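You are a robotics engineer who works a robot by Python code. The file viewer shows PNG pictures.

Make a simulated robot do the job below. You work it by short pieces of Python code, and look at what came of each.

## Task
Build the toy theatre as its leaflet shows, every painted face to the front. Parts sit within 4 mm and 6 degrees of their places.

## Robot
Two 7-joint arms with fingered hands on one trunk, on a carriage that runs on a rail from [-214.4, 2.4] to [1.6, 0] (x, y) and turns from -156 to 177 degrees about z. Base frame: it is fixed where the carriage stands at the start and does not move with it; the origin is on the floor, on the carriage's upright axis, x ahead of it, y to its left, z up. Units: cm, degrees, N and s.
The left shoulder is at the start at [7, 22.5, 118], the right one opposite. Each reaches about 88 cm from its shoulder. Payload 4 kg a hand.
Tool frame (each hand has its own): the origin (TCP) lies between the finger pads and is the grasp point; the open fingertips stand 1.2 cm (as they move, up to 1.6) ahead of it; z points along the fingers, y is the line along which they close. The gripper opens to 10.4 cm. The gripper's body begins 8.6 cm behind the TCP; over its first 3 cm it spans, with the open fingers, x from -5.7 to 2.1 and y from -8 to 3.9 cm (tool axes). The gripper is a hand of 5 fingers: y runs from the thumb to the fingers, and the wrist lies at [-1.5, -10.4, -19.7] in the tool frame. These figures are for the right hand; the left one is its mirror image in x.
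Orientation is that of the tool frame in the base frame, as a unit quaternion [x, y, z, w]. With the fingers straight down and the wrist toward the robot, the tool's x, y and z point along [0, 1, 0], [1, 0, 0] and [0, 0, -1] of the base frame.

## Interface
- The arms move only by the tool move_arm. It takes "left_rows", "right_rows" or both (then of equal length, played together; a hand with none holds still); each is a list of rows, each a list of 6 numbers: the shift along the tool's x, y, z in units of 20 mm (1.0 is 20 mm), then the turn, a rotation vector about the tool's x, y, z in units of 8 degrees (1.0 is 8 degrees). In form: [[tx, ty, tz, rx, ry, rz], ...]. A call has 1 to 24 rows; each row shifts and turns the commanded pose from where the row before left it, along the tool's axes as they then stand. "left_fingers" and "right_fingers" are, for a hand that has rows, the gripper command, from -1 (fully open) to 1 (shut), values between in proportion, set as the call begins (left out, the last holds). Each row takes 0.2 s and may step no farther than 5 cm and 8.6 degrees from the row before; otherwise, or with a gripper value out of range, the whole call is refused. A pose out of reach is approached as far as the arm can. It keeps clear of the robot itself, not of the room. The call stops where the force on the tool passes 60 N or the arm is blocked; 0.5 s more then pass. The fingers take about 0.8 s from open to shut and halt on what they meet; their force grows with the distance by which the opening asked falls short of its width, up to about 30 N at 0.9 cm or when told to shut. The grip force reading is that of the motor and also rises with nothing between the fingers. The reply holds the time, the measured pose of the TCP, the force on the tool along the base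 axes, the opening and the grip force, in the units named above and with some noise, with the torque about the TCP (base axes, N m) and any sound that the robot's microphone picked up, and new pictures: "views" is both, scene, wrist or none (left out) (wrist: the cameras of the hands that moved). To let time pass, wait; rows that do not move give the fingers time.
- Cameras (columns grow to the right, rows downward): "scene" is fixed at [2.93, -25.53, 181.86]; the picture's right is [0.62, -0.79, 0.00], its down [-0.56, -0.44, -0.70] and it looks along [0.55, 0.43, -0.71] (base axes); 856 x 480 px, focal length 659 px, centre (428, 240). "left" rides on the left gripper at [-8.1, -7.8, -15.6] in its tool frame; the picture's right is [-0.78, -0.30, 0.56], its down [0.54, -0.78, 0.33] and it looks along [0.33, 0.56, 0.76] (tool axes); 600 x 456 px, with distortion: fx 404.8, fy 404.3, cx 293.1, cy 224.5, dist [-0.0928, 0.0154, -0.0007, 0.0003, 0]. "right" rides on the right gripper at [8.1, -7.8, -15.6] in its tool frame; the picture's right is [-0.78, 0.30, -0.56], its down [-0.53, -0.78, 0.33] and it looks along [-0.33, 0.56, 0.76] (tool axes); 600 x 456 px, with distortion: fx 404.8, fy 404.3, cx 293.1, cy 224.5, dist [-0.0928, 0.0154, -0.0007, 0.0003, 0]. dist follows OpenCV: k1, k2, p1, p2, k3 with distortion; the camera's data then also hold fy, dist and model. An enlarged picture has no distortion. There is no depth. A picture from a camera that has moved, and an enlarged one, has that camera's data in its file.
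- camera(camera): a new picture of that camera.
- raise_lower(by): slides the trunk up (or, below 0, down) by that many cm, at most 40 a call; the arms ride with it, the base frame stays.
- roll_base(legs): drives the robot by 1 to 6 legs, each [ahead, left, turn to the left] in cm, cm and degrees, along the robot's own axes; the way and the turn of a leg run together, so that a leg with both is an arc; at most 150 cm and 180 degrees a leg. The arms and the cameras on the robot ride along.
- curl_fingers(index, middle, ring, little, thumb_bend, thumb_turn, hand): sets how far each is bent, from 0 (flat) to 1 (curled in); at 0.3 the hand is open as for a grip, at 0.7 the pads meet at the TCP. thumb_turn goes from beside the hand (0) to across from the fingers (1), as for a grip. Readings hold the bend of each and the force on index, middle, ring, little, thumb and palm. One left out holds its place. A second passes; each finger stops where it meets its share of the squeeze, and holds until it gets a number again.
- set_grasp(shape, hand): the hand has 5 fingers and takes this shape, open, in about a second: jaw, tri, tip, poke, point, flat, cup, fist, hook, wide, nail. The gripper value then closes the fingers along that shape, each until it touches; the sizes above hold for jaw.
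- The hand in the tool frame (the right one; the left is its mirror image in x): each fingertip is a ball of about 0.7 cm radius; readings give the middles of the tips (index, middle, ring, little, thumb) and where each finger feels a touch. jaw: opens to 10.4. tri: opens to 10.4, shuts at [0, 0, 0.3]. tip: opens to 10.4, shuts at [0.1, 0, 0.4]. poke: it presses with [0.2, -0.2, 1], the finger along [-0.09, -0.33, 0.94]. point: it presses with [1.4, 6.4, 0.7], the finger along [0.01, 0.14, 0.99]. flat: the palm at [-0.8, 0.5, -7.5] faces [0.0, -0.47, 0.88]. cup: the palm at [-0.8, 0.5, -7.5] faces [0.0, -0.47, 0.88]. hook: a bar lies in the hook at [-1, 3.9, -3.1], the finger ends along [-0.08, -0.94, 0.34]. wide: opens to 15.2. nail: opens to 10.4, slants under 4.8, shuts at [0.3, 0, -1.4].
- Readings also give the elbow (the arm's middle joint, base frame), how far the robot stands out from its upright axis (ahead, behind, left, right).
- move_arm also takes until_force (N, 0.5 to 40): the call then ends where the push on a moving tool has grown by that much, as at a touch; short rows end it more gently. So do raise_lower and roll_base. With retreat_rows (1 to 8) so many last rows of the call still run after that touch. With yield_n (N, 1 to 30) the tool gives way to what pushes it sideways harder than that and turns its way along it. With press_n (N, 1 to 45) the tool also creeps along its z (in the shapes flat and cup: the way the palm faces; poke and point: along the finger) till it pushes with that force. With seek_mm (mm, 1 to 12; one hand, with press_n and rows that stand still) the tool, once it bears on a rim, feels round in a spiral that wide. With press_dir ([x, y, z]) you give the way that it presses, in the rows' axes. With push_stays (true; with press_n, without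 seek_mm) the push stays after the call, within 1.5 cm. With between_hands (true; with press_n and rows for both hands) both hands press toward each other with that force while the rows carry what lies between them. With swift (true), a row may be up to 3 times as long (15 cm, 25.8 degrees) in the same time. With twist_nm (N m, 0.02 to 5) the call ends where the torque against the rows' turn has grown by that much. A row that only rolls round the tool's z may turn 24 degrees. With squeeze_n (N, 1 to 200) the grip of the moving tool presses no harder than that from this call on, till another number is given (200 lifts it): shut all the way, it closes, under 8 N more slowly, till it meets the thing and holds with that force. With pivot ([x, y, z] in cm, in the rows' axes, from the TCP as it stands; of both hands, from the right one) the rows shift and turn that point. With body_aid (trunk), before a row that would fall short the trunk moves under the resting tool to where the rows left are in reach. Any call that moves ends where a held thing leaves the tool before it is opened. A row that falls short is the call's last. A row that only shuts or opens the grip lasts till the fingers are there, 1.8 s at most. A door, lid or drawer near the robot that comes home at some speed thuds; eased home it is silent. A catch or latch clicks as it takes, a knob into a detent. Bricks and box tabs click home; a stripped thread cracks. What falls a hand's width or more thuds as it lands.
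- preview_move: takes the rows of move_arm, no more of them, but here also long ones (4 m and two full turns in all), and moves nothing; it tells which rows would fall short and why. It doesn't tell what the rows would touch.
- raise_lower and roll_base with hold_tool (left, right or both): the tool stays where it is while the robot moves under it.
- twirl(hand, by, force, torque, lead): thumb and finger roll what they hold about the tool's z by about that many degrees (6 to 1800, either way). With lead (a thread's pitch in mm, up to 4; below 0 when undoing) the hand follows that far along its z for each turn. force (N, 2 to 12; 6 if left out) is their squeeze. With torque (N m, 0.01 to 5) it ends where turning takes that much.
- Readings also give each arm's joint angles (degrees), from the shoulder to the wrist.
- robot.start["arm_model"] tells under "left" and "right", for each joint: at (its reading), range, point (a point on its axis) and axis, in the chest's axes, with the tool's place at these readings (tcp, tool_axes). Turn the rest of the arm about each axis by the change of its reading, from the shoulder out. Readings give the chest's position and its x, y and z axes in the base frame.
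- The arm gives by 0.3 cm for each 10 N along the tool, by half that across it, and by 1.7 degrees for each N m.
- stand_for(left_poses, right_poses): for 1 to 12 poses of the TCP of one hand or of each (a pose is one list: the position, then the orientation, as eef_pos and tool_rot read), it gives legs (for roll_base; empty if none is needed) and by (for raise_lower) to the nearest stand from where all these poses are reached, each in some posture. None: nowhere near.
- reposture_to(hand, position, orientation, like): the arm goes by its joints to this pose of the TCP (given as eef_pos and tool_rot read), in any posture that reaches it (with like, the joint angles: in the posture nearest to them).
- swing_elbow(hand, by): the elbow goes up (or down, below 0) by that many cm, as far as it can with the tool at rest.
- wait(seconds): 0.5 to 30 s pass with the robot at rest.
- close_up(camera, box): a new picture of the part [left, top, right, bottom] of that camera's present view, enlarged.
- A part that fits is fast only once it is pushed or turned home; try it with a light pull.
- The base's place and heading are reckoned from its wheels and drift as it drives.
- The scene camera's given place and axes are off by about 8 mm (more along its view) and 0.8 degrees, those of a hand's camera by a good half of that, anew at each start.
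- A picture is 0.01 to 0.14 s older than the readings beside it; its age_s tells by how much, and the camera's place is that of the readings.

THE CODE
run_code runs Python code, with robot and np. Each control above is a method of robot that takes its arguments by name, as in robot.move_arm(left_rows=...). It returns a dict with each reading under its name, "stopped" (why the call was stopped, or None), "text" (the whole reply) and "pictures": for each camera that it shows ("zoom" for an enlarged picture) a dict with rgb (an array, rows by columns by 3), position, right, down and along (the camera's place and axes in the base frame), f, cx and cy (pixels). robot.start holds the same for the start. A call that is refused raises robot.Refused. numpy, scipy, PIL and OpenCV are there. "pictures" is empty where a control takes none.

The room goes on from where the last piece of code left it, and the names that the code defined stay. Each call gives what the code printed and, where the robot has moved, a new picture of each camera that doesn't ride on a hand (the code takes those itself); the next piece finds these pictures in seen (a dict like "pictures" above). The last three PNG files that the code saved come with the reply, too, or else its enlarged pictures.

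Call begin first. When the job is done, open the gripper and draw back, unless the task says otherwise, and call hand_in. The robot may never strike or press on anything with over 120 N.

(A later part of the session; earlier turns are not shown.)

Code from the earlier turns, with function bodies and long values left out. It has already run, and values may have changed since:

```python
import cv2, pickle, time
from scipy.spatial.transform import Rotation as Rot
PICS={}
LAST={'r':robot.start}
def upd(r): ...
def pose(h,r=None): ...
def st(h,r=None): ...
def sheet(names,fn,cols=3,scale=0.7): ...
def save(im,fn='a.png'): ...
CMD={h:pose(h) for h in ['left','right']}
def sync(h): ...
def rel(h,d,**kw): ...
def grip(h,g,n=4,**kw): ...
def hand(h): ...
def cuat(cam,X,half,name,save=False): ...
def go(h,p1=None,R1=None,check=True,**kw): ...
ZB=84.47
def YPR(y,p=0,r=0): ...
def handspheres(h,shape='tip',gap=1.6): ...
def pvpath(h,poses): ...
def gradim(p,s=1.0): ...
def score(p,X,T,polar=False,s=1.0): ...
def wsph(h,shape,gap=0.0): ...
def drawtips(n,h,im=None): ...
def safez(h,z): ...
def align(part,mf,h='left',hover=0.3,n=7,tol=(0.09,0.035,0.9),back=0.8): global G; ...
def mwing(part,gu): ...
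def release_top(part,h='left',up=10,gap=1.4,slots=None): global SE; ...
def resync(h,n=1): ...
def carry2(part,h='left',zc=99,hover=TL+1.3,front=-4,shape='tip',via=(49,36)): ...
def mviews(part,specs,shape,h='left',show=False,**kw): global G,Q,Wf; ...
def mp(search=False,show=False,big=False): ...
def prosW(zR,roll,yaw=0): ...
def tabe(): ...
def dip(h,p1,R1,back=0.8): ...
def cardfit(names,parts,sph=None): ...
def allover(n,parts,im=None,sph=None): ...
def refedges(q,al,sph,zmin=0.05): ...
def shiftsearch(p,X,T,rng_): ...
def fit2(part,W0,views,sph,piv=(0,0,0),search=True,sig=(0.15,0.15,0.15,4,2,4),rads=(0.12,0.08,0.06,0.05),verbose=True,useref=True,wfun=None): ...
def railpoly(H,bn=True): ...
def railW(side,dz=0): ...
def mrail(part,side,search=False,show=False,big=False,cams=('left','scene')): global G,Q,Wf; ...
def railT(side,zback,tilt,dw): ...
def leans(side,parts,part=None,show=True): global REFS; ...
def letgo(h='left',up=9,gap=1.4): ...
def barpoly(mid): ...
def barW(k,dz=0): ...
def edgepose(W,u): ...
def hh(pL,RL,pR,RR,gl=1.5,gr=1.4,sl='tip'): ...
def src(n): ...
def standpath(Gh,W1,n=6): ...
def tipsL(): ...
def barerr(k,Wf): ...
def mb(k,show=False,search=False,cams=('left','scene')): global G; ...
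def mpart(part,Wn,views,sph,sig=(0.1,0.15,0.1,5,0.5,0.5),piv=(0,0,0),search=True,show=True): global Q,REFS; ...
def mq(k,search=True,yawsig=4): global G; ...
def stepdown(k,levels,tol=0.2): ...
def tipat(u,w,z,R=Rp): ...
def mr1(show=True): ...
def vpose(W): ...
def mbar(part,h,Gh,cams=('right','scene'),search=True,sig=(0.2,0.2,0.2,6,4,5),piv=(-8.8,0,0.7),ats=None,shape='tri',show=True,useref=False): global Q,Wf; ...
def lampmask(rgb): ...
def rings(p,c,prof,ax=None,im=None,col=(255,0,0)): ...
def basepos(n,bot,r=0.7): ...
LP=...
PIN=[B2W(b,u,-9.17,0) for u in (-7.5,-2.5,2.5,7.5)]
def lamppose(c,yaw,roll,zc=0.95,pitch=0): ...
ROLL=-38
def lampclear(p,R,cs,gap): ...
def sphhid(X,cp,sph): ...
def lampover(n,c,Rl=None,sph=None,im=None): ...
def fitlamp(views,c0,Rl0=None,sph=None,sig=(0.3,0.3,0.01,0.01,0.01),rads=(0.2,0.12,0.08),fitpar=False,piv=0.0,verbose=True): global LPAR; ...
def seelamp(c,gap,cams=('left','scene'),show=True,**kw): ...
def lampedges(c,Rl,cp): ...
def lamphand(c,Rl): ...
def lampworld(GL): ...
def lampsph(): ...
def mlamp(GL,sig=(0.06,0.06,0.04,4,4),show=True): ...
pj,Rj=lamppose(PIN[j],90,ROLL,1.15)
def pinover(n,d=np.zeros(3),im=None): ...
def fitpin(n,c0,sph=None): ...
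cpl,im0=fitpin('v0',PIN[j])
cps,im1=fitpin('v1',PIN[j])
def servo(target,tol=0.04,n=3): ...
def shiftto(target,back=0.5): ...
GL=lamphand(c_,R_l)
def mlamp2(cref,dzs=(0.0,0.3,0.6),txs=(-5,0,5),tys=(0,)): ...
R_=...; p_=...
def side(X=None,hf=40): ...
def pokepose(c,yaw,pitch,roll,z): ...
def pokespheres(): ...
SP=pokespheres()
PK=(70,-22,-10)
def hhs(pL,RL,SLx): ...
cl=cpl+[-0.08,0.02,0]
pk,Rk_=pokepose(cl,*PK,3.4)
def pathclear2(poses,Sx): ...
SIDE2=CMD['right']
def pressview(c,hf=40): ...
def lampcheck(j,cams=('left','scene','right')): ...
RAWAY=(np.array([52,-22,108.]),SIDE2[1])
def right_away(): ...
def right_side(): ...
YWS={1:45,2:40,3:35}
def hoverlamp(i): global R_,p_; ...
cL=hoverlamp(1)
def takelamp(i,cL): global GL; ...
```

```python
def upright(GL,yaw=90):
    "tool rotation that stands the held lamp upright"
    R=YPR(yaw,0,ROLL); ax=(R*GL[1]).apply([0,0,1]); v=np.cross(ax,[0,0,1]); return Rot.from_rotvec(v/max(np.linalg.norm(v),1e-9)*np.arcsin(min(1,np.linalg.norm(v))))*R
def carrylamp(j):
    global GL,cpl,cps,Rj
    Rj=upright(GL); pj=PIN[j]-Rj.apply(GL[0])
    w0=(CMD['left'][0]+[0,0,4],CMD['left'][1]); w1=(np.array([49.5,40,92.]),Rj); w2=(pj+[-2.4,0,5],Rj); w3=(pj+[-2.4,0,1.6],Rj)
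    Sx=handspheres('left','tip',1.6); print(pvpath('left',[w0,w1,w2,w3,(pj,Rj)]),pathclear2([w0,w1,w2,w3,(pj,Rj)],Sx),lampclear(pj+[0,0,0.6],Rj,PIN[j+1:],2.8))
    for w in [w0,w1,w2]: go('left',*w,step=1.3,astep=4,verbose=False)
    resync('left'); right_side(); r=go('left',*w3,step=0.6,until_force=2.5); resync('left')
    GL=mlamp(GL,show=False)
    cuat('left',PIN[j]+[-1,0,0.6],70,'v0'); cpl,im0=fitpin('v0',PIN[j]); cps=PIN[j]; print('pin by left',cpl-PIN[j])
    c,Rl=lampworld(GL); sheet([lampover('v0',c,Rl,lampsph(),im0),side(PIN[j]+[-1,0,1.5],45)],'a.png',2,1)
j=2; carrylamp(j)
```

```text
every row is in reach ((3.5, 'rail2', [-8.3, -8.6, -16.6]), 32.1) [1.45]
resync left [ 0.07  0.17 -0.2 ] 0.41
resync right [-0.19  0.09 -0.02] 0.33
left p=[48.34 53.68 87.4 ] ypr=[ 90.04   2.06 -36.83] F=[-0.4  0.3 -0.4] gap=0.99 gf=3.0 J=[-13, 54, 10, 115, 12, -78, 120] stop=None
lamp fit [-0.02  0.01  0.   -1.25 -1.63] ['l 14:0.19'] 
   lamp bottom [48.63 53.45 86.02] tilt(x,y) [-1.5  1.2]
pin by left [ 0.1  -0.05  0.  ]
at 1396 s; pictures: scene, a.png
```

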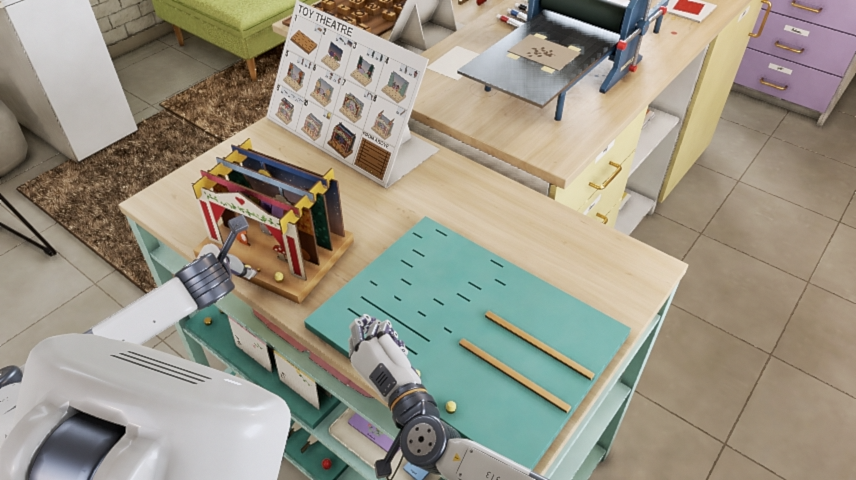

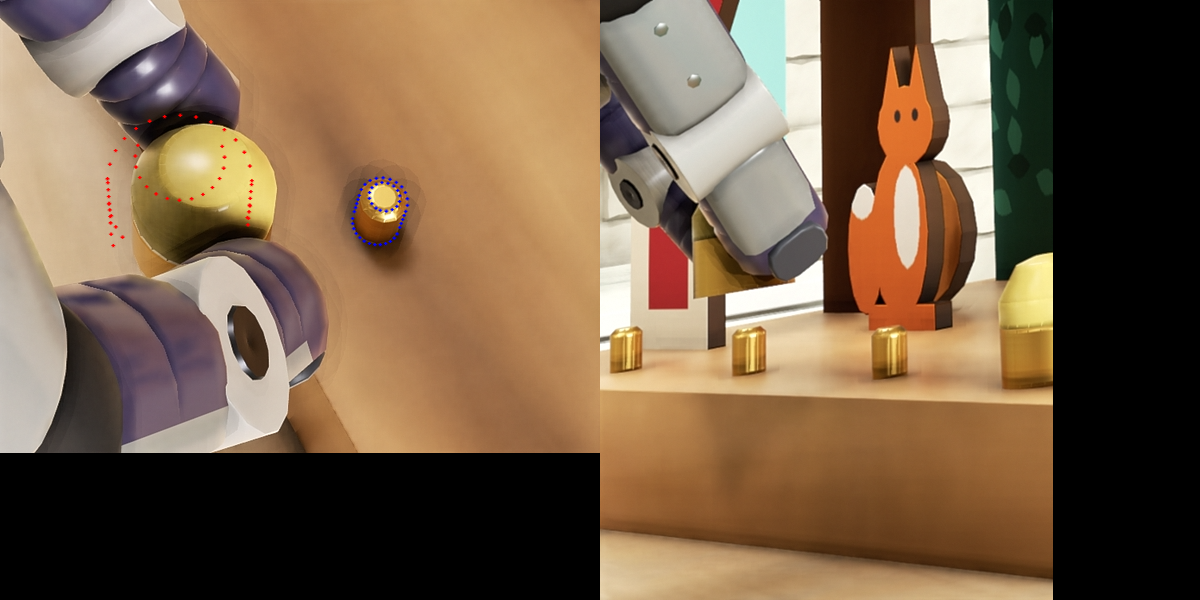

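```python
def mlamp(GL,sig=(0.1,0.1,0.05,5,5),show=True):
    c,Rl=lampworld(GL); cuat('left',c+[0,0,1],60,'vleft'); sph=lampsph(); p=PICS['vleft']; gradim(p,2.5); gradim(p,1.0)
    Xl,Tl=lampedges(c,Rl,p['position']); X=c+Rl.apply(Xl); m=~sphhid(X,p['position'],sph); X=X[m]; T=Rl.apply(Tl[m])
    gs=max((score(p,X+[dx,dy,0],T,False,2.5),dx,dy) for dx in np.arange(-.45,.46,.03) for dy in np.arange(-.45,.46,.03)); c=c+[gs[1],gs[2],0]
    best=[]
    for tx,ty in [(0,0),(5,0),(-5,0),(0,5),(0,-5)]:
        R2=Rot.from_rotvec(np.radians([tx,ty,0]))*Rl; c2=c+Rl.apply([0,0,1.3])-R2.apply([0,0,1.3])
        c_,R_l=fitlamp(['vleft'],c2,R2,sph=sph,sig=sig,piv=1.1,rads=(0.1,0.07,0.05),verbose=False)
        Xl,Tl=lampedges(c_,R_l,p['position']); X=c_+R_l.apply(Xl); m=~sphhid(X,p['position'],sph); best.append((score(p,X[m],R_l.apply(Tl[m]),False,1.0),c_,R_l))
    s_,c,Rl=max(best,key=lambda z:z[0]); ax=Rl.apply([0,0,1]); print('   shift',np.round(gs[1:],2),'score',round(s_,2),'lamp bottom',c.round(2),'tilt(x,y)',np.degrees(ax[:2]).round(1))
    if show: save(lampover('vleft',c,Rl,sph),'b.png')
    return lamphand(c,Rl)
hand('left'); print(LAST['r']['left_touch'])
GL=mlamp(GL); c,Rl=lampworld(GL); side(c+[0,0,0.8],35)
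im=lampover('vright',c,Rl,lampsph())
for cpin in PIN[:3]: rings(PICS['vright'],cpin,[(0.3,0),(0.2,0.8)],im=im,col=(0,255,255))
save(np.ascontiguousarray(np.rot90(im)),'a.png')
```

```text
left tip gap 0.99 bend [0.66, 0.97, 0.99, 0.99, 0.63, 1.0] tips [[-0.06, 1.0, 0.53], [0.94, -0.4, -5.31], [2.51, -0.64, -6.12], [3.59, -0.73, -6.61], [-0.15, -1.72, 0.32]] ff [3.7, 0.0, 0.0, 0.0, 3.6, 0.0] gf 3.4
[[-0.05, 0.48, 0.42], None, None, None, [-0.18, -1.11, 0.31]]
   shift [ 0.24 -0.15] score 1.96 lamp bottom [48.85 53.26 86.02] tilt(x,y) [-1.2  2.3]
at 1396 s; pictures: b.png, a.png
```

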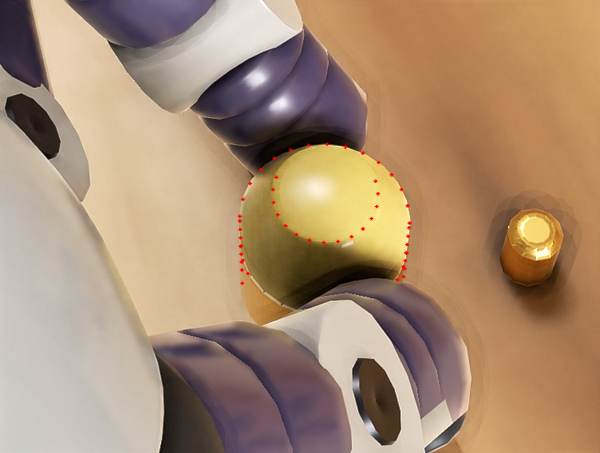

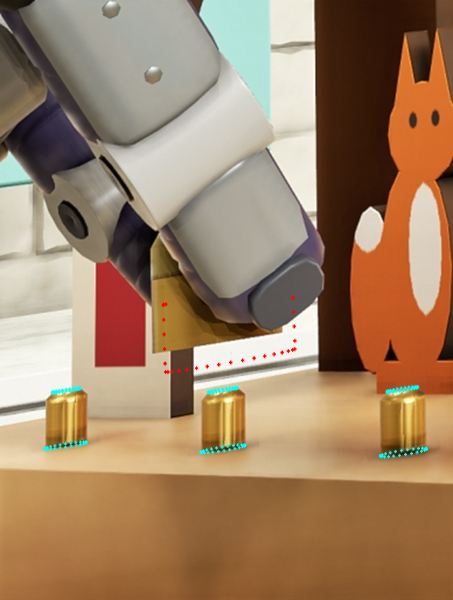

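```python
def sidefit(c,Rl,jv):
    "offset of the lamp against the model, as the side camera sees it (right, up), after registering on a free pin"
    side(c+[0,0,0.6],35); p=PICS['vright']; gradim(p,2.5); gradim(p,1.0); sph=lampsph()
    v=c-p['position']; v[2]=0; v/=np.linalg.norm(v); er=np.array([v[1],-v[0],0])
    Xl,Tl=lampedges(c,Rl,p['position']); X=c+Rl.apply(Xl); m=(Xl[:,2]<0.01)|((Xl[:,2]<0.8)&((X-c)@er<-0.7)); X=X[m]; T=Rl.apply(Tl[m])
    s_,a_,z_=max((score(p,X+er*a+[0,0,z],T,False,1.0),a,z) for a in np.arange(-.5,.51,.02) for z in np.arange(-.5,.51,.02))
    Xp=[];Tp=[]
    for s in (-1,1):
        for z in np.linspace(0.1,0.65,7): Xp.append(er*0.3*s+[0,0,z]); Tp.append([0,0,1.])
    for a in np.linspace(-0.22,0.22,6): Xp.append(er*a-v*np.sqrt(0.09-a*a)); Tp.append(er)
    Xp=PIN[jv]+np.array(Xp); Tp=np.array(Tp)
    s2,a2,z2=max((score(p,Xp+er*a+[0,0,z],Tp,False,1.0),a,z) for a in np.arange(-.26,.27,.02) for z in np.arange(-.26,.27,.02))
    im=lampover('vright',c+er*a_+[0,0,z_],Rl,sph); rings(p,PIN[jv]+er*a2+[0,0,z2],[(0.3,0),(0.3,0.7)],im=im,col=(0,255,255))
    print('   side: lamp',round(a_,2),round(z_,2),'pin',round(a2,2),round(z2,2)); return a_-a2,z_-z2,er,np.ascontiguousarray(np.rot90(im))
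def fixheight(jv):
    global GL
    c,Rl=lampworld(GL); a,z,er,im=sidefit(c,Rl,jv); ray=PICS['vleft']['position']-c; c=c+ray*z/ray[2]; GL=lamphand(c,Rl); return im
im0=fixheight(j)
e=shiftto(cpl+[0,0,1.6],0.3); GL=mlamp(GL,show=False)
e=shiftto(cpl+[0,0,1.05],0.4); GL=mlamp(GL)
c,Rl=lampworld(GL); a,z,er,im1=sidefit(c,Rl,j); print('left says',(c-cpl).round(2),' side says right',round((c-PIN[j])@er+a,2),'height',round(c[2]+z-ZB,2))
save(np.concatenate([im0,im1],1),'a.png')
```

```text
side: lamp -0.14 0.24 pin -0.0 -0.02
err [-0.   -0.14  0.08]
   shift [-0.12  0.12] score 2.05 lamp bottom [51.18 53.38 86.13] tilt(x,y) [-0.6  2.5]
err [ 0.08 -0.02 -0.02]
   shift [-0.03  0.06] score 2.11 lamp bottom [51.36 53.45 85.52] tilt(x,y) [-0.6  2. ]
   side: lamp -0.12 -0.08 pin -0.0 -0.04
left says [0.05 0.04 1.05]  side says right 0.03 height 1.01
at 1401 s; pictures: scene, b.png, a.png
```

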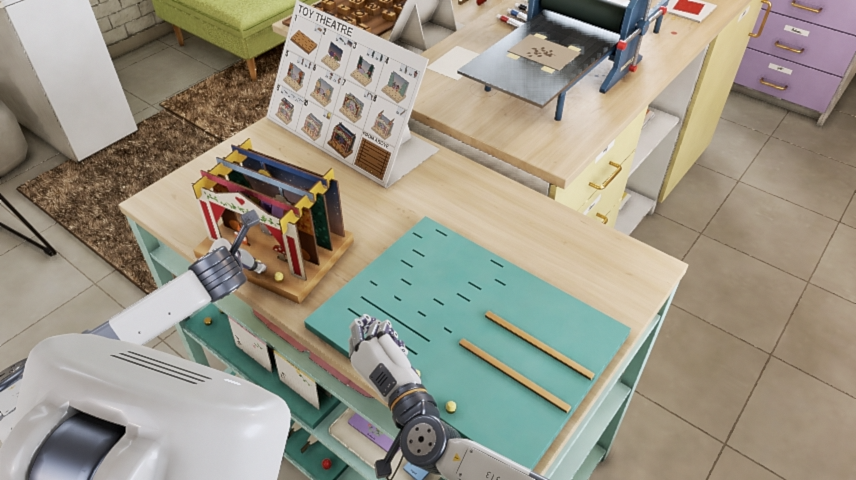

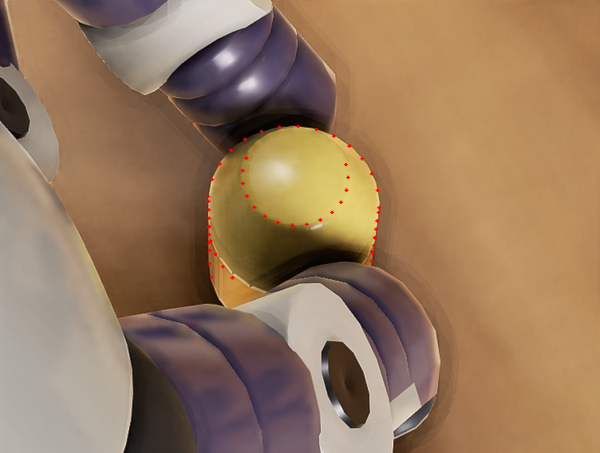

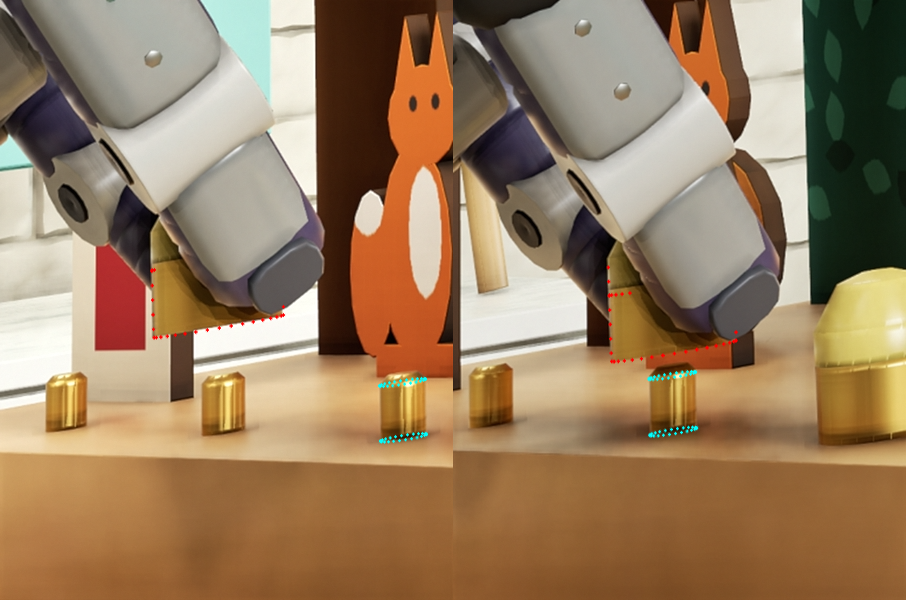

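```python
def startlamp(j):
    global GL
    ims=[]
    for s_ in (0.3,0.2,0.2,0.15):
        r=rel('left',[0,0,-s_],step=0.1,verbose=False); upd(robot.wait(seconds=0.5)); F=LAST['r']['left_contact_force']; print(pose('left')[0],F,LAST['r']['left_finger forces'])
        if F[2]>2.4: break
    GL=mlamp(GL); c,Rl=lampworld(GL); a,z,er,im1=sidefit(c,Rl,j); print('left says',(c-cpl).round(2),' side says right',round((c-PIN[j])@er+a,2),'height',round(c[2]+z-ZB,2))
    save(np.concatenate([np.ascontiguousarray(np.rot90(PICS['vright']['rgb'])),im1],1),'a.png')
startlamp(j)
```

```text
[51.08 53.82 86.24] [-0.1, -0.3, 1.0] [3.3, 0.0, 0.1, 0.0, 3.0, 0.0]
[51.05 53.77 86.3 ] [-0.7, 0.7, 2.5] [3.4, 0.0, 0.0, 0.0, 3.1, 0.1]
   shift [-0.15  0.03] score 2.06 lamp bottom [51.22 53.44 85.2 ] tilt(x,y) [-0.7  1.5]
   side: lamp 0.06 -0.04 pin 0.02 -0.04
left says [-0.09  0.03  0.73]  side says right 0.06 height 0.73
at 1404 s; pictures: scene, b.png, a.png
```

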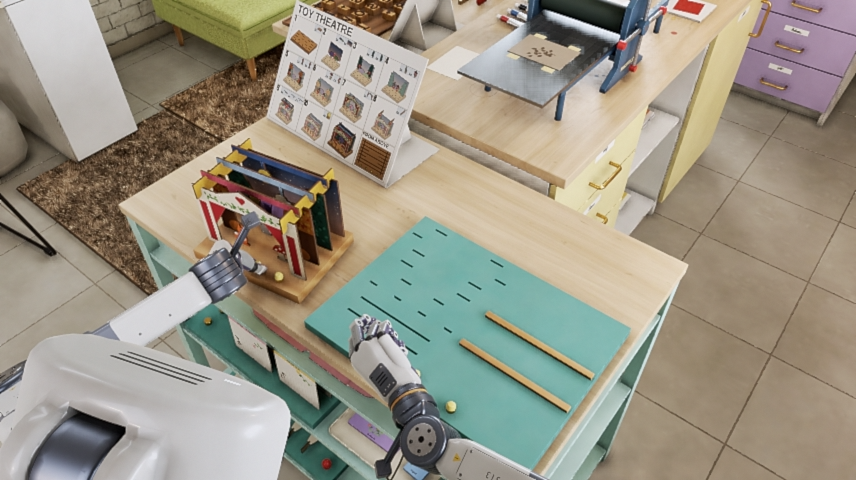

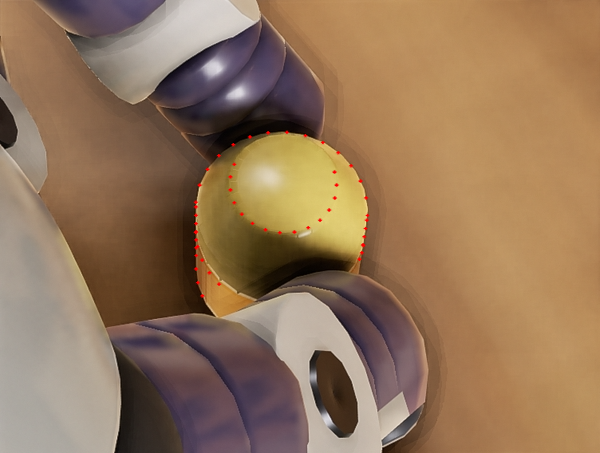

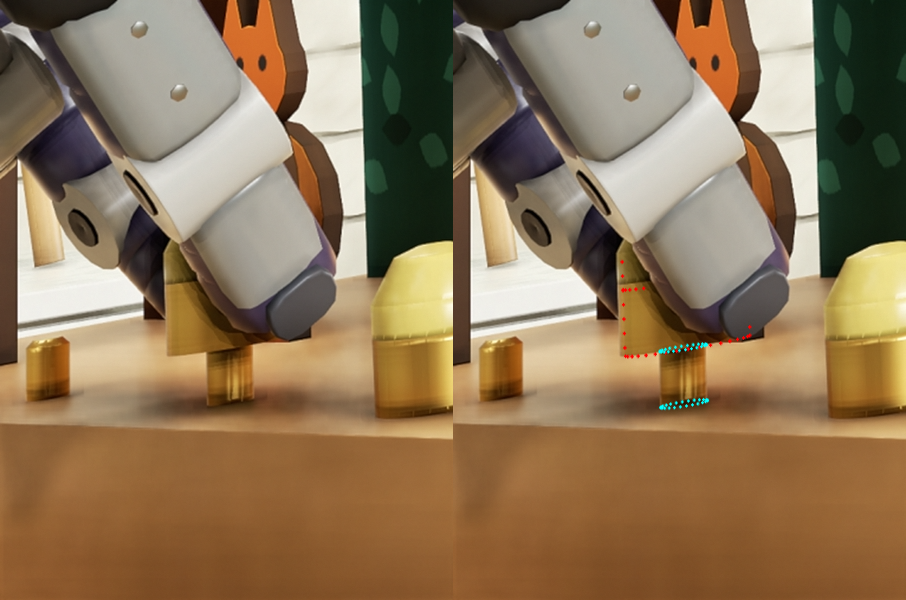

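```python
def release_and_hover(j):
    global cl,pk,Rk_
    rel('left',[0,0,-0.15],step=0.1,verbose=False); upd(robot.wait(seconds=0.5)); print(LAST['r']['left_contact_force'])
    rel('left',[0,0,0.12],step=0.1,verbose=False)
    grip('left',2.7,6); im0=side(PIN[j]+[0,0,1.5])
    r=rel('left',[0,0,3.0],step=0.5,until_force=2); assert not r['stopped']
    rel('left',[-3.5,-0.5,2],step=1,verbose=False)
    upd(robot.set_grasp(shape='poke',hand='left'))
    cl=PIN[j]+[0.12,0.05,0]; pk,Rk_=pokepose(cl,*PK,3.3); w1=(pk+[-2.5,-0.5,1.5],Rk_)
    print(pvpath('left',[w1,(pk,Rk_),(pk+[0,0,-2],Rk_)]),pathclear2([w1,(pk,Rk_),(pk+[0,0,-1.6],Rk_)],SP))
    go('left',*w1,step=1,astep=4,verbose=False); resync('left'); r=go('left',pk,Rk_,step=0.5,until_force=2); resync('left')
    ims=pressview(cl); p,R=pose('left'); sphP=np.c_[R.apply(SP[:,:3])+p,SP[:,3]]
    c_,R_l=fitlamp(['vleft'],cl+[0,0,0.7],sph=sphP,sig=(0.15,0.15,0.05,2,2)); print('lamp',c_-cl,'tip',p+R.apply(LAST['r']['left_fingertips'][0])-c_)
    sheet([im0]+ims,'a.png',3,1); return c_
c_=release_and_hover(j)
```

```text
[-0.2, 1.1, 2.4]
left p=[50.94 53.82 89.08] ypr=[ 90.07   1.96 -36.83] F=[-0.2 -0.2  0.4] gap=2.74 gf=0.1 J=[-6, 56, 6, 112, 14, -80, 118] stop=None
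every row is in reach ((1.77, 'pros', [-1.0, 3.1, -6.6]), 12.1)
resync left [-0.2  -0.15  0.08] 0.13
left p=[50.97 53.17 88.54] ypr=[ 69.79 -21.88 -10.07] F=[-0.3 -0.5 -0.1] gap=0.0 gf=0.0 J=[8, 61, -17, 111, 1, -90, 96] stop=None
lamp fit [-0.11 -0.02 -0.04 -0.21  0.62] ['l 64:0.09'] 
lamp [-0.11 -0.02  0.66] tip [-0.02 -0.29  3.19]
at 1418 s; pictures: scene, a.png
```

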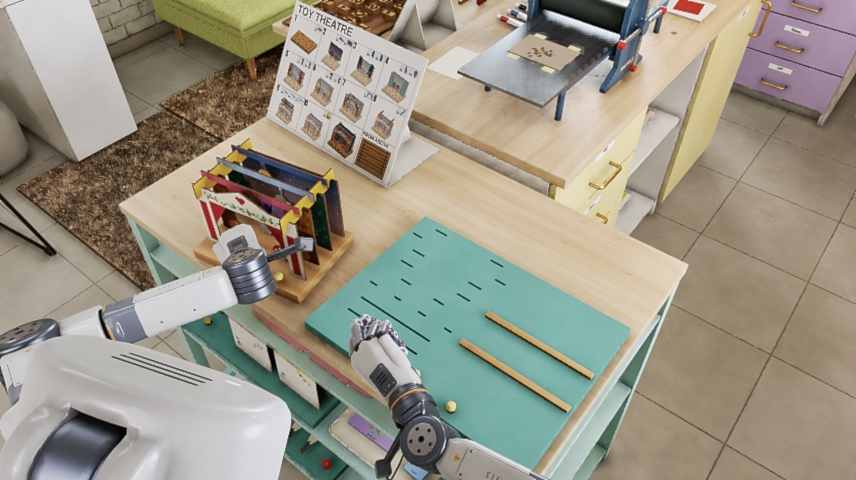

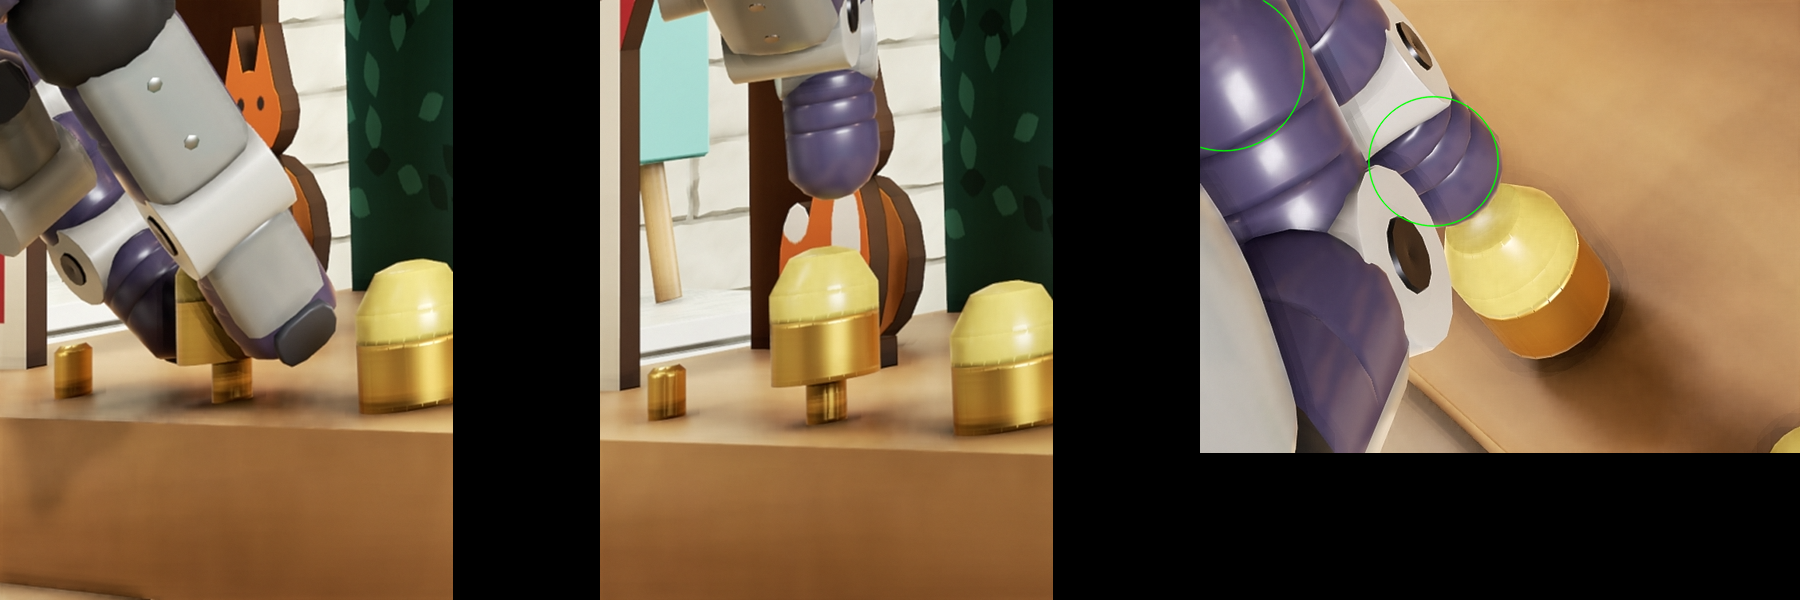

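```python
def press(j,dxy=(0,0.1)):
    rel('left',[dxy[0],dxy[1],0],step=0.2,verbose=False)
    r=rel('left',[0,0,-1.2],step=0.12,until_force=2,verbose=False); upd(robot.wait(seconds=0.5)); p,R=pose('left'); t=LAST['r']['left_touch'][0]; print('touch',None if t is None else p+R.apply(t)-PIN[j],LAST['r']['left_contact_force'])
    r=rel('left',[0,0,-1.5],step=0.1,until_force=15); print([l for l in r['text'].split('\n') if 'heard' in l]); im0=side(PIN[j]+[0,0,1.5])
    p,R=pose('left'); t=LAST['r']['left_touch'][0]; print('touch',None if t is None else p+R.apply(t)-PIN[j])
    rel('left',[0,0,1.6],step=0.4,verbose=False); sync('left'); im1=side(PIN[j]+[0,0,1.5]); save(np.concatenate([im0,im1],1),'a.png')
press(j)
```

```text
left p=[51.01 53.2  87.75] ypr=[ 69.94 -22.   -10.19] F=[-0.1 -1.3  1.9] gap=0.0 gf=0.0 J=[8, 61, -18, 111, 0, -88, 98] stop=stopped in row 11 (left hand): the force on the tool changed by as much as was asked; the commanded pose now lies on the row's line, as far along as the tool got
touch [ 0.2  -0.01  2.47] [0.4, 0.7, 1.1]
OFF by 0.79 0.6 [-0.0012, -0.0015, 1.0]]
heard: snap
left p=[50.89 53.24 87.03] ypr=[ 69.92 -22.43 -10.6 ] F=[ 1.9 -0.9 13.2] gap=0.0 gf=0.1 J=[7, 60, -18, 110, -1, -87, 99] stop=None
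['heard: snap']
touch [-0.03  0.13  1.84]
OFF by 0.89 0.8 001, 1.0]]
left p=[50.73 53.28 87.76] ypr=[ 69.89 -21.86  -9.97] F=[ 0.8 -0.3 -0.8] gap=0.0 gf=0.0 J=[7, 61, -18, 111, 0, -89, 98] stop=None
at 1426 s; pictures: scene, a.png
```

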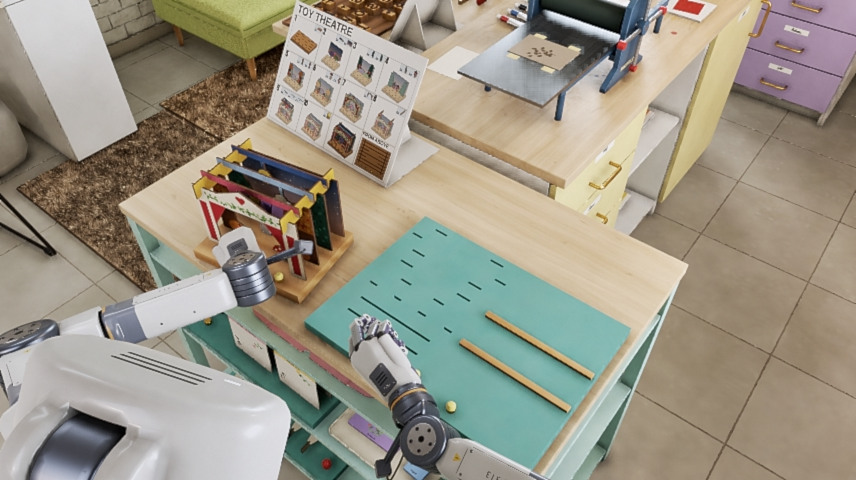

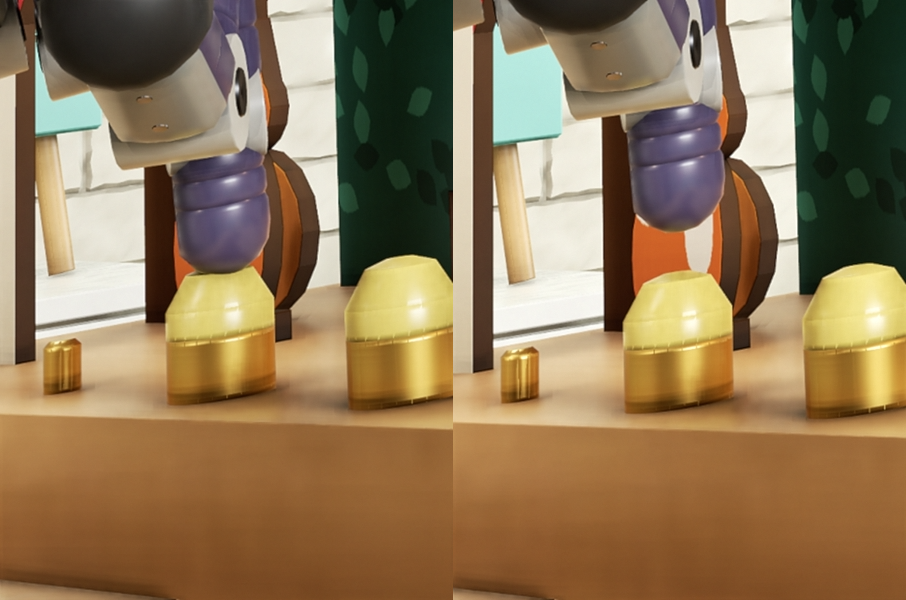

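```python
rel('left',[0,0,1.5],step=0.5,verbose=False); rel('left',[-3.5,-0.5,2.0],step=1,verbose=False); resync('left')
right_away()
cL=hoverlamp(2)
```

```text
resync right [ 0.2   0.05 -0.13] 0.42
every row is in reach ((3.98, 'rail2', [-0.7, 3.9, -3.4]), 27.9)
resync left [ 0.12  0.11 -0.12] 0.26
left p=[50.99 14.23 86.03] ypr=[ 39.61  -0.09 -37.75] F=[ 0.3  0.5 -0.7] gap=2.87 gf=0.1 J=[14, 36, -38, 127, -1, -78, 103] stop=None
lamp fit [ 0.07 -0.07  0.   -0.   -0.  ] ['l 73:0.11'] 
left tip gap 2.87 bend [0.59, 0.93, 0.95, 0.96, 0.59, 1.0] tips [[0.06, 2.08, 0.45], [0.77, -0.35, -4.75], [2.53, -0.72, -5.45], [3.63, -0.77, -6.1], [-0.06, -2.14, 0.3]] ff [0.0, 0.0, 0.1, 0.0, 0.0, 0.0] gf 0.1
at 1448 s; pictures: scene, a.png
```

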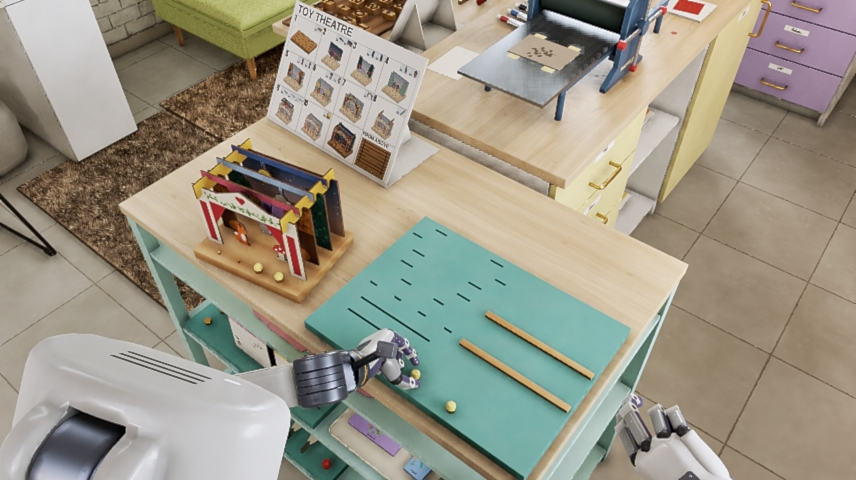

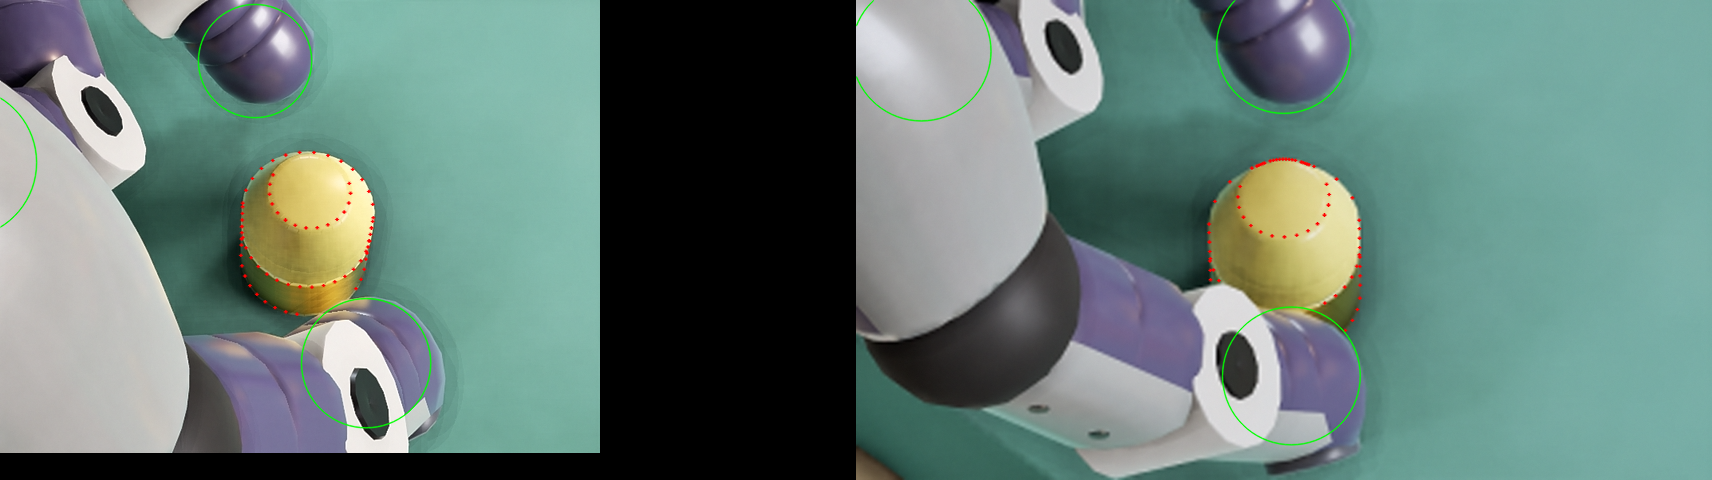

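```python
takelamp(2,cL)
```

```text
left p=[51.3  14.15 85.45] ypr=[ 39.61  -0.09 -37.75] F=[-0.3  0.3  0.3] gap=2.86 gf=0.1 J=[13, 36, -38, 126, -1, -77, 103] stop=None
[0.0, 0.0, 0.1, 0.0, 0.3, 0.0]
left tip gap 1.16 bend [0.65, 0.97, 0.98, 0.99, 0.65, 1.0] tips [[-0.08, 1.15, 0.41], [0.8, -0.35, -5.3], [2.52, -0.61, -6.0], [3.63, -0.76, -6.61], [-0.04, -1.5, 0.31]] ff [2.8, 0.0, 0.1, 0.0, 3.4, 0.0] gf 2.9
left tip gap 1.16 bend [0.65, 0.97, 0.98, 0.99, 0.65, 1.0] tips [[-0.08, 1.15, 0.41], [0.8, -0.35, -5.3], [2.52, -0.61, -6.0], [3.63, -0.76, -6.61], [-0.04, -1.5, 0.31]] ff [2.8, 0.0, 0.0, 0.0, 2.8, 0.0] gf 3.1
[[-0.03, 0.7, 0.41], None, None, None, [-0.03, -0.94, 0.18]]
   shift [0.03 0.03] score 2.18 lamp bottom [51.16 14.12 86.45] tilt(x,y) [-2.6  0.7]
at 1453 s; pictures: scene, b.png
```

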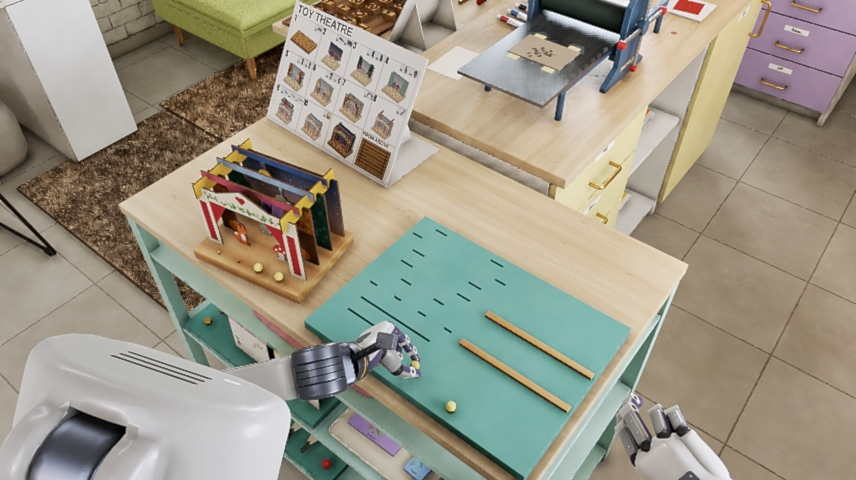

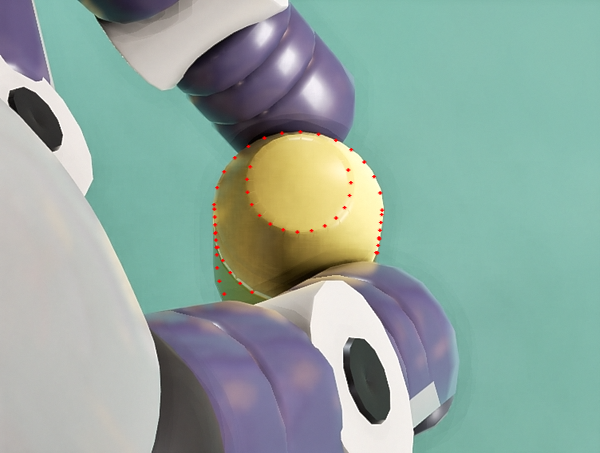

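```python
j=1; carrylamp(j); imc=cv2.imread('a.png')[...,::-1]
def centre(j):
    global GL
    im0=fixheight(j)
    e=shiftto(cpl+[0,0,1.6],0.3); GL=mlamp(GL,show=False)
    e=shiftto(cpl+[0,0,1.05],0.4); GL=mlamp(GL)
    c,Rl=lampworld(GL); a,z,er,im1=sidefit(c,Rl,j); print('left says',(c-cpl).round(2),' side says right',round((c-PIN[j])@er+a,2),'height',round(c[2]+z-ZB,2))
    save(np.concatenate([im0,im1],1),'a.png')
save(imc,'c.png'); centre(j)
```

```text
every row is in reach ((2.95, 'pros', [-0.6, 3.2, -2.6]), 27.8) [1.2, 5.87]
resync left [ 0.1  -0.19 -0.1 ] 0.15
left p=[48.11 58.49 87.47] ypr=[ 89.73   1.6  -35.39] F=[ 0.1  0.4 -0.3] gap=1.19 gf=3.4 J=[-15, 53, 17, 109, 15, -74, 111] stop=None
   shift [0.24 0.36] score 2.25 lamp bottom [48.38 58.75 86.11] tilt(x,y) [-0.9  0.9]
pin by left [0.17 0.13 0.  ]
   side: lamp -0.2 0.24 pin -0.04 -0.02
err [ 0.01 -0.1  -0.07]
   shift [-0.24 -0.18] score 2.25 lamp bottom [50.27 58.22 86.01] tilt(x,y) [0.8 0.8]
err [-0.08  0.07  0.13]
   shift [ 0.09 -0.  ] score 2.28 lamp bottom [50.53 58.56 85.63] tilt(x,y) [1.  1.6]
   side: lamp -0.1 -0.06 pin -0.04 -0.04
left says [-0.    0.04  1.16]  side says right 0.05 height 1.14
at 1476 s; pictures: scene, c.png, b.png, a.png
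```

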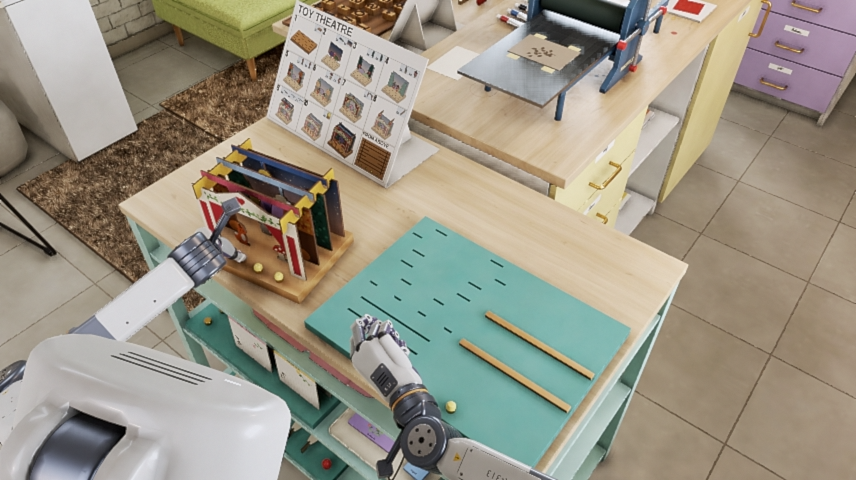

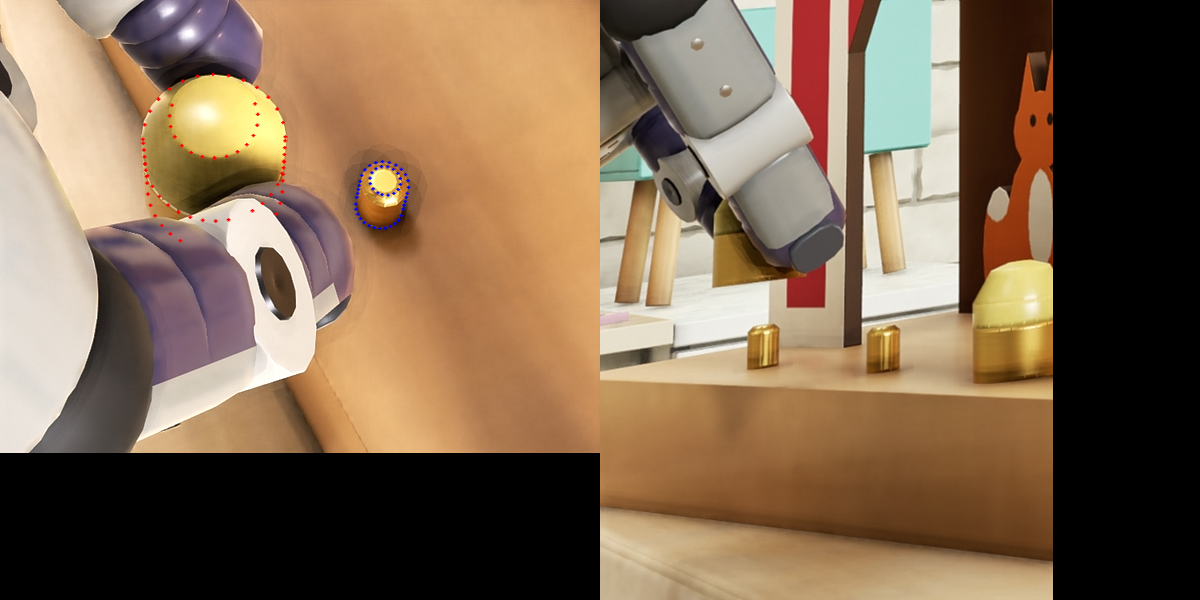

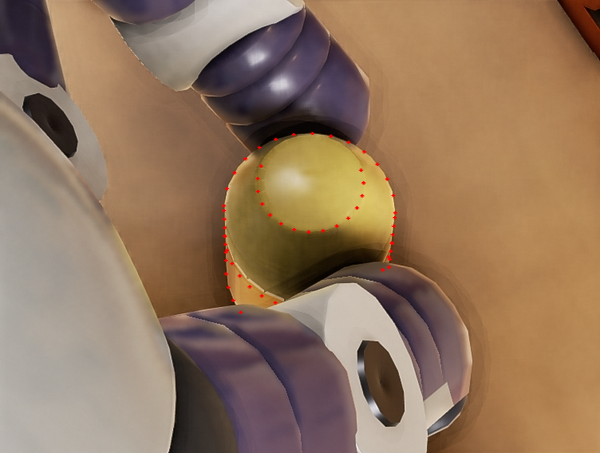

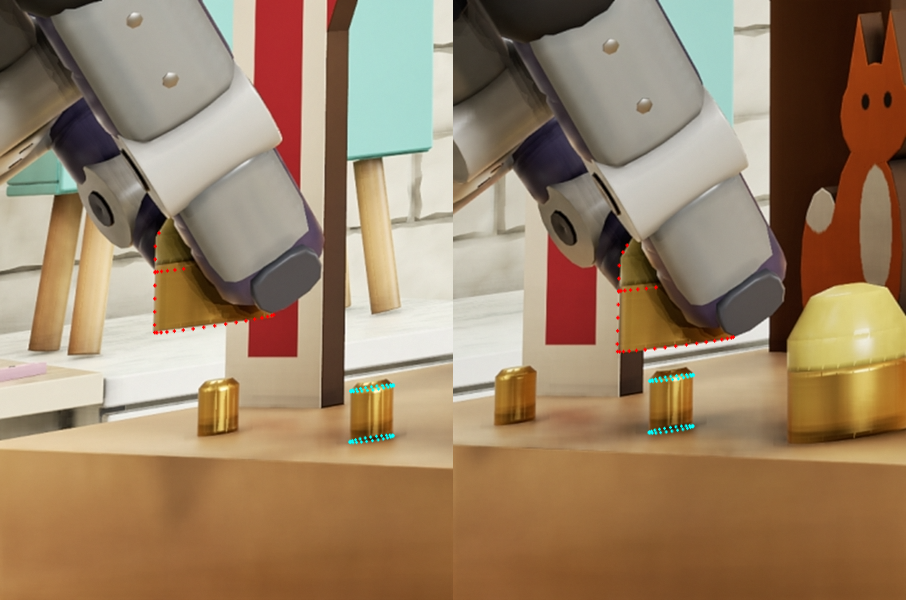

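```python
def lampvsrefs(j,hgt):
    "left camera registered on the proscenium foot and seated lamps"
    c,Rl=lampworld(GL); cuat('left',c+[1,-1,0],150,'v0'); p=PICS['v0']; sph=wsph('left','tip',1.5)
    cn,_=fitlamp(['v0'],PIN[j+1],sph=sph,rads=(0.35,0.2,0.1,0.06)); cm,Rm=fitlamp(['v0'],c,Rl,sph=lampsph(),sig=(0.3,0.3,0.01,1,1),rads=(0.3,0.15,0.08,0.05),piv=1.1)
    ray=p['position']-cm; cm=cm+ray*(ZB+hgt-cm[2])/ray[2]
    print('neighbour off',(cn-PIN[j+1]).round(2),' lamp vs pin',(cm-cn+PIN[j+1]-PIN[j]).round(2))
    im0=lampover('v0',cn,None,sph,lampover('v0',cm,Rm,lampsph()))
    cuat('scene',PIN[j]+[0,-1,1.5],22,'v1'); im1=lampover('v1',PIN[j]+[0,0,hgt],Rl,lampsph(),lampover('v1',PIN[j+1]))
    sheet([im0,im1],'a.png',2,1); return cm-cn+PIN[j+1]-PIN[j]
e=lampvsrefs(j,1.14)
```

```text
lamp fit [ 0.06  0.06 -0.    0.   -0.  ] ['l 73:0.09'] 
lamp fit [ 0.   -0.    0.    0.13  0.16] ['l 54:0.04'] 
neighbour off [ 0.06  0.06 -0.  ]  lamp vs pin [0.11 0.12 1.14]
at 1476 s; pictures: a.png
```

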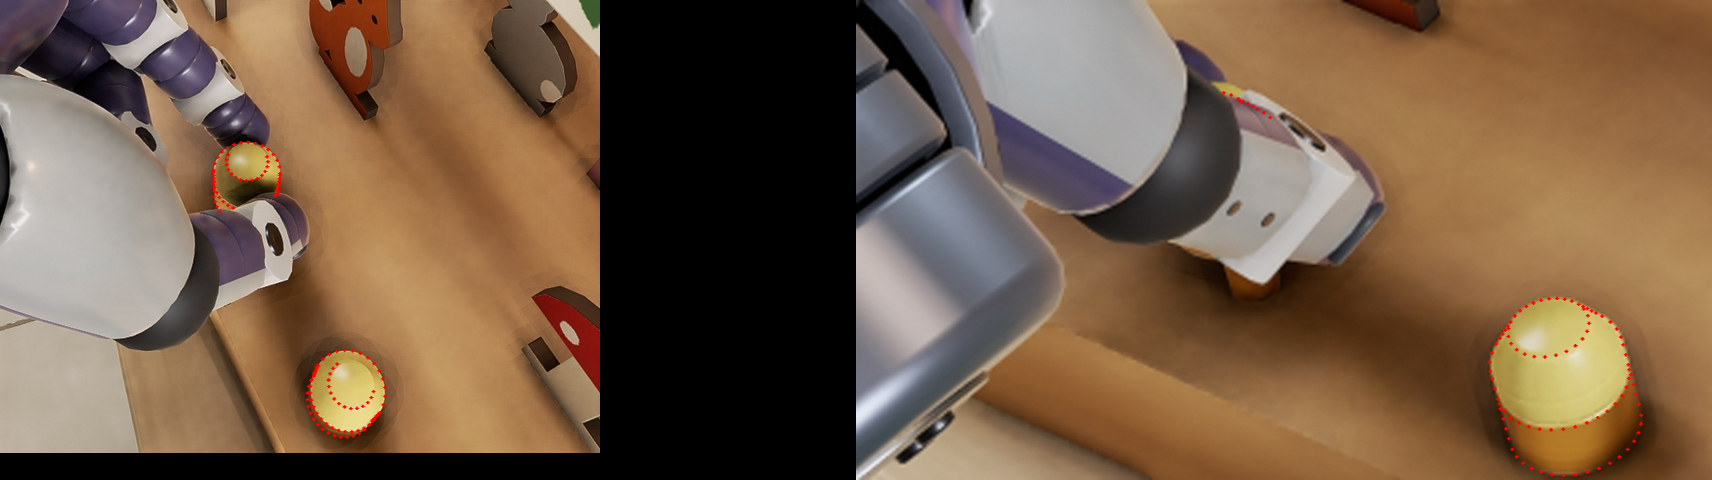

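```python
p0,Ra=CMD['left']; dip('left',p0+[-0.1,-0.14,-0.1],Ra,0.4); GL=mlamp(GL,show=False)
c,Rl=lampworld(GL); a,z,er,im1=sidefit(c,Rl,j); hg=c[2]+z-ZB; print('side says right',round((c-PIN[j])@er+a,2),'height',round(hg,2)); save(im1,'b.png')
e=lampvsrefs(j,hg)
```

```text
shift [-0.03 -0.  ] score 2.25 lamp bottom [50.5  58.52 85.46] tilt(x,y) [1.1 1.3]
   side: lamp -0.1 0.04 pin -0.04 -0.04
side says right 0.03 height 1.07
lamp fit [ 0.1   0.06 -0.    0.   -0.  ] ['l 73:0.09'] 
lamp fit [ 0.   -0.    0.    0.08  0.09] ['l 56:0.07'] 
neighbour off [ 0.1   0.06 -0.  ]  lamp vs pin [0.02 0.05 1.07]
at 1478 s; pictures: scene, b.png, a.png
```

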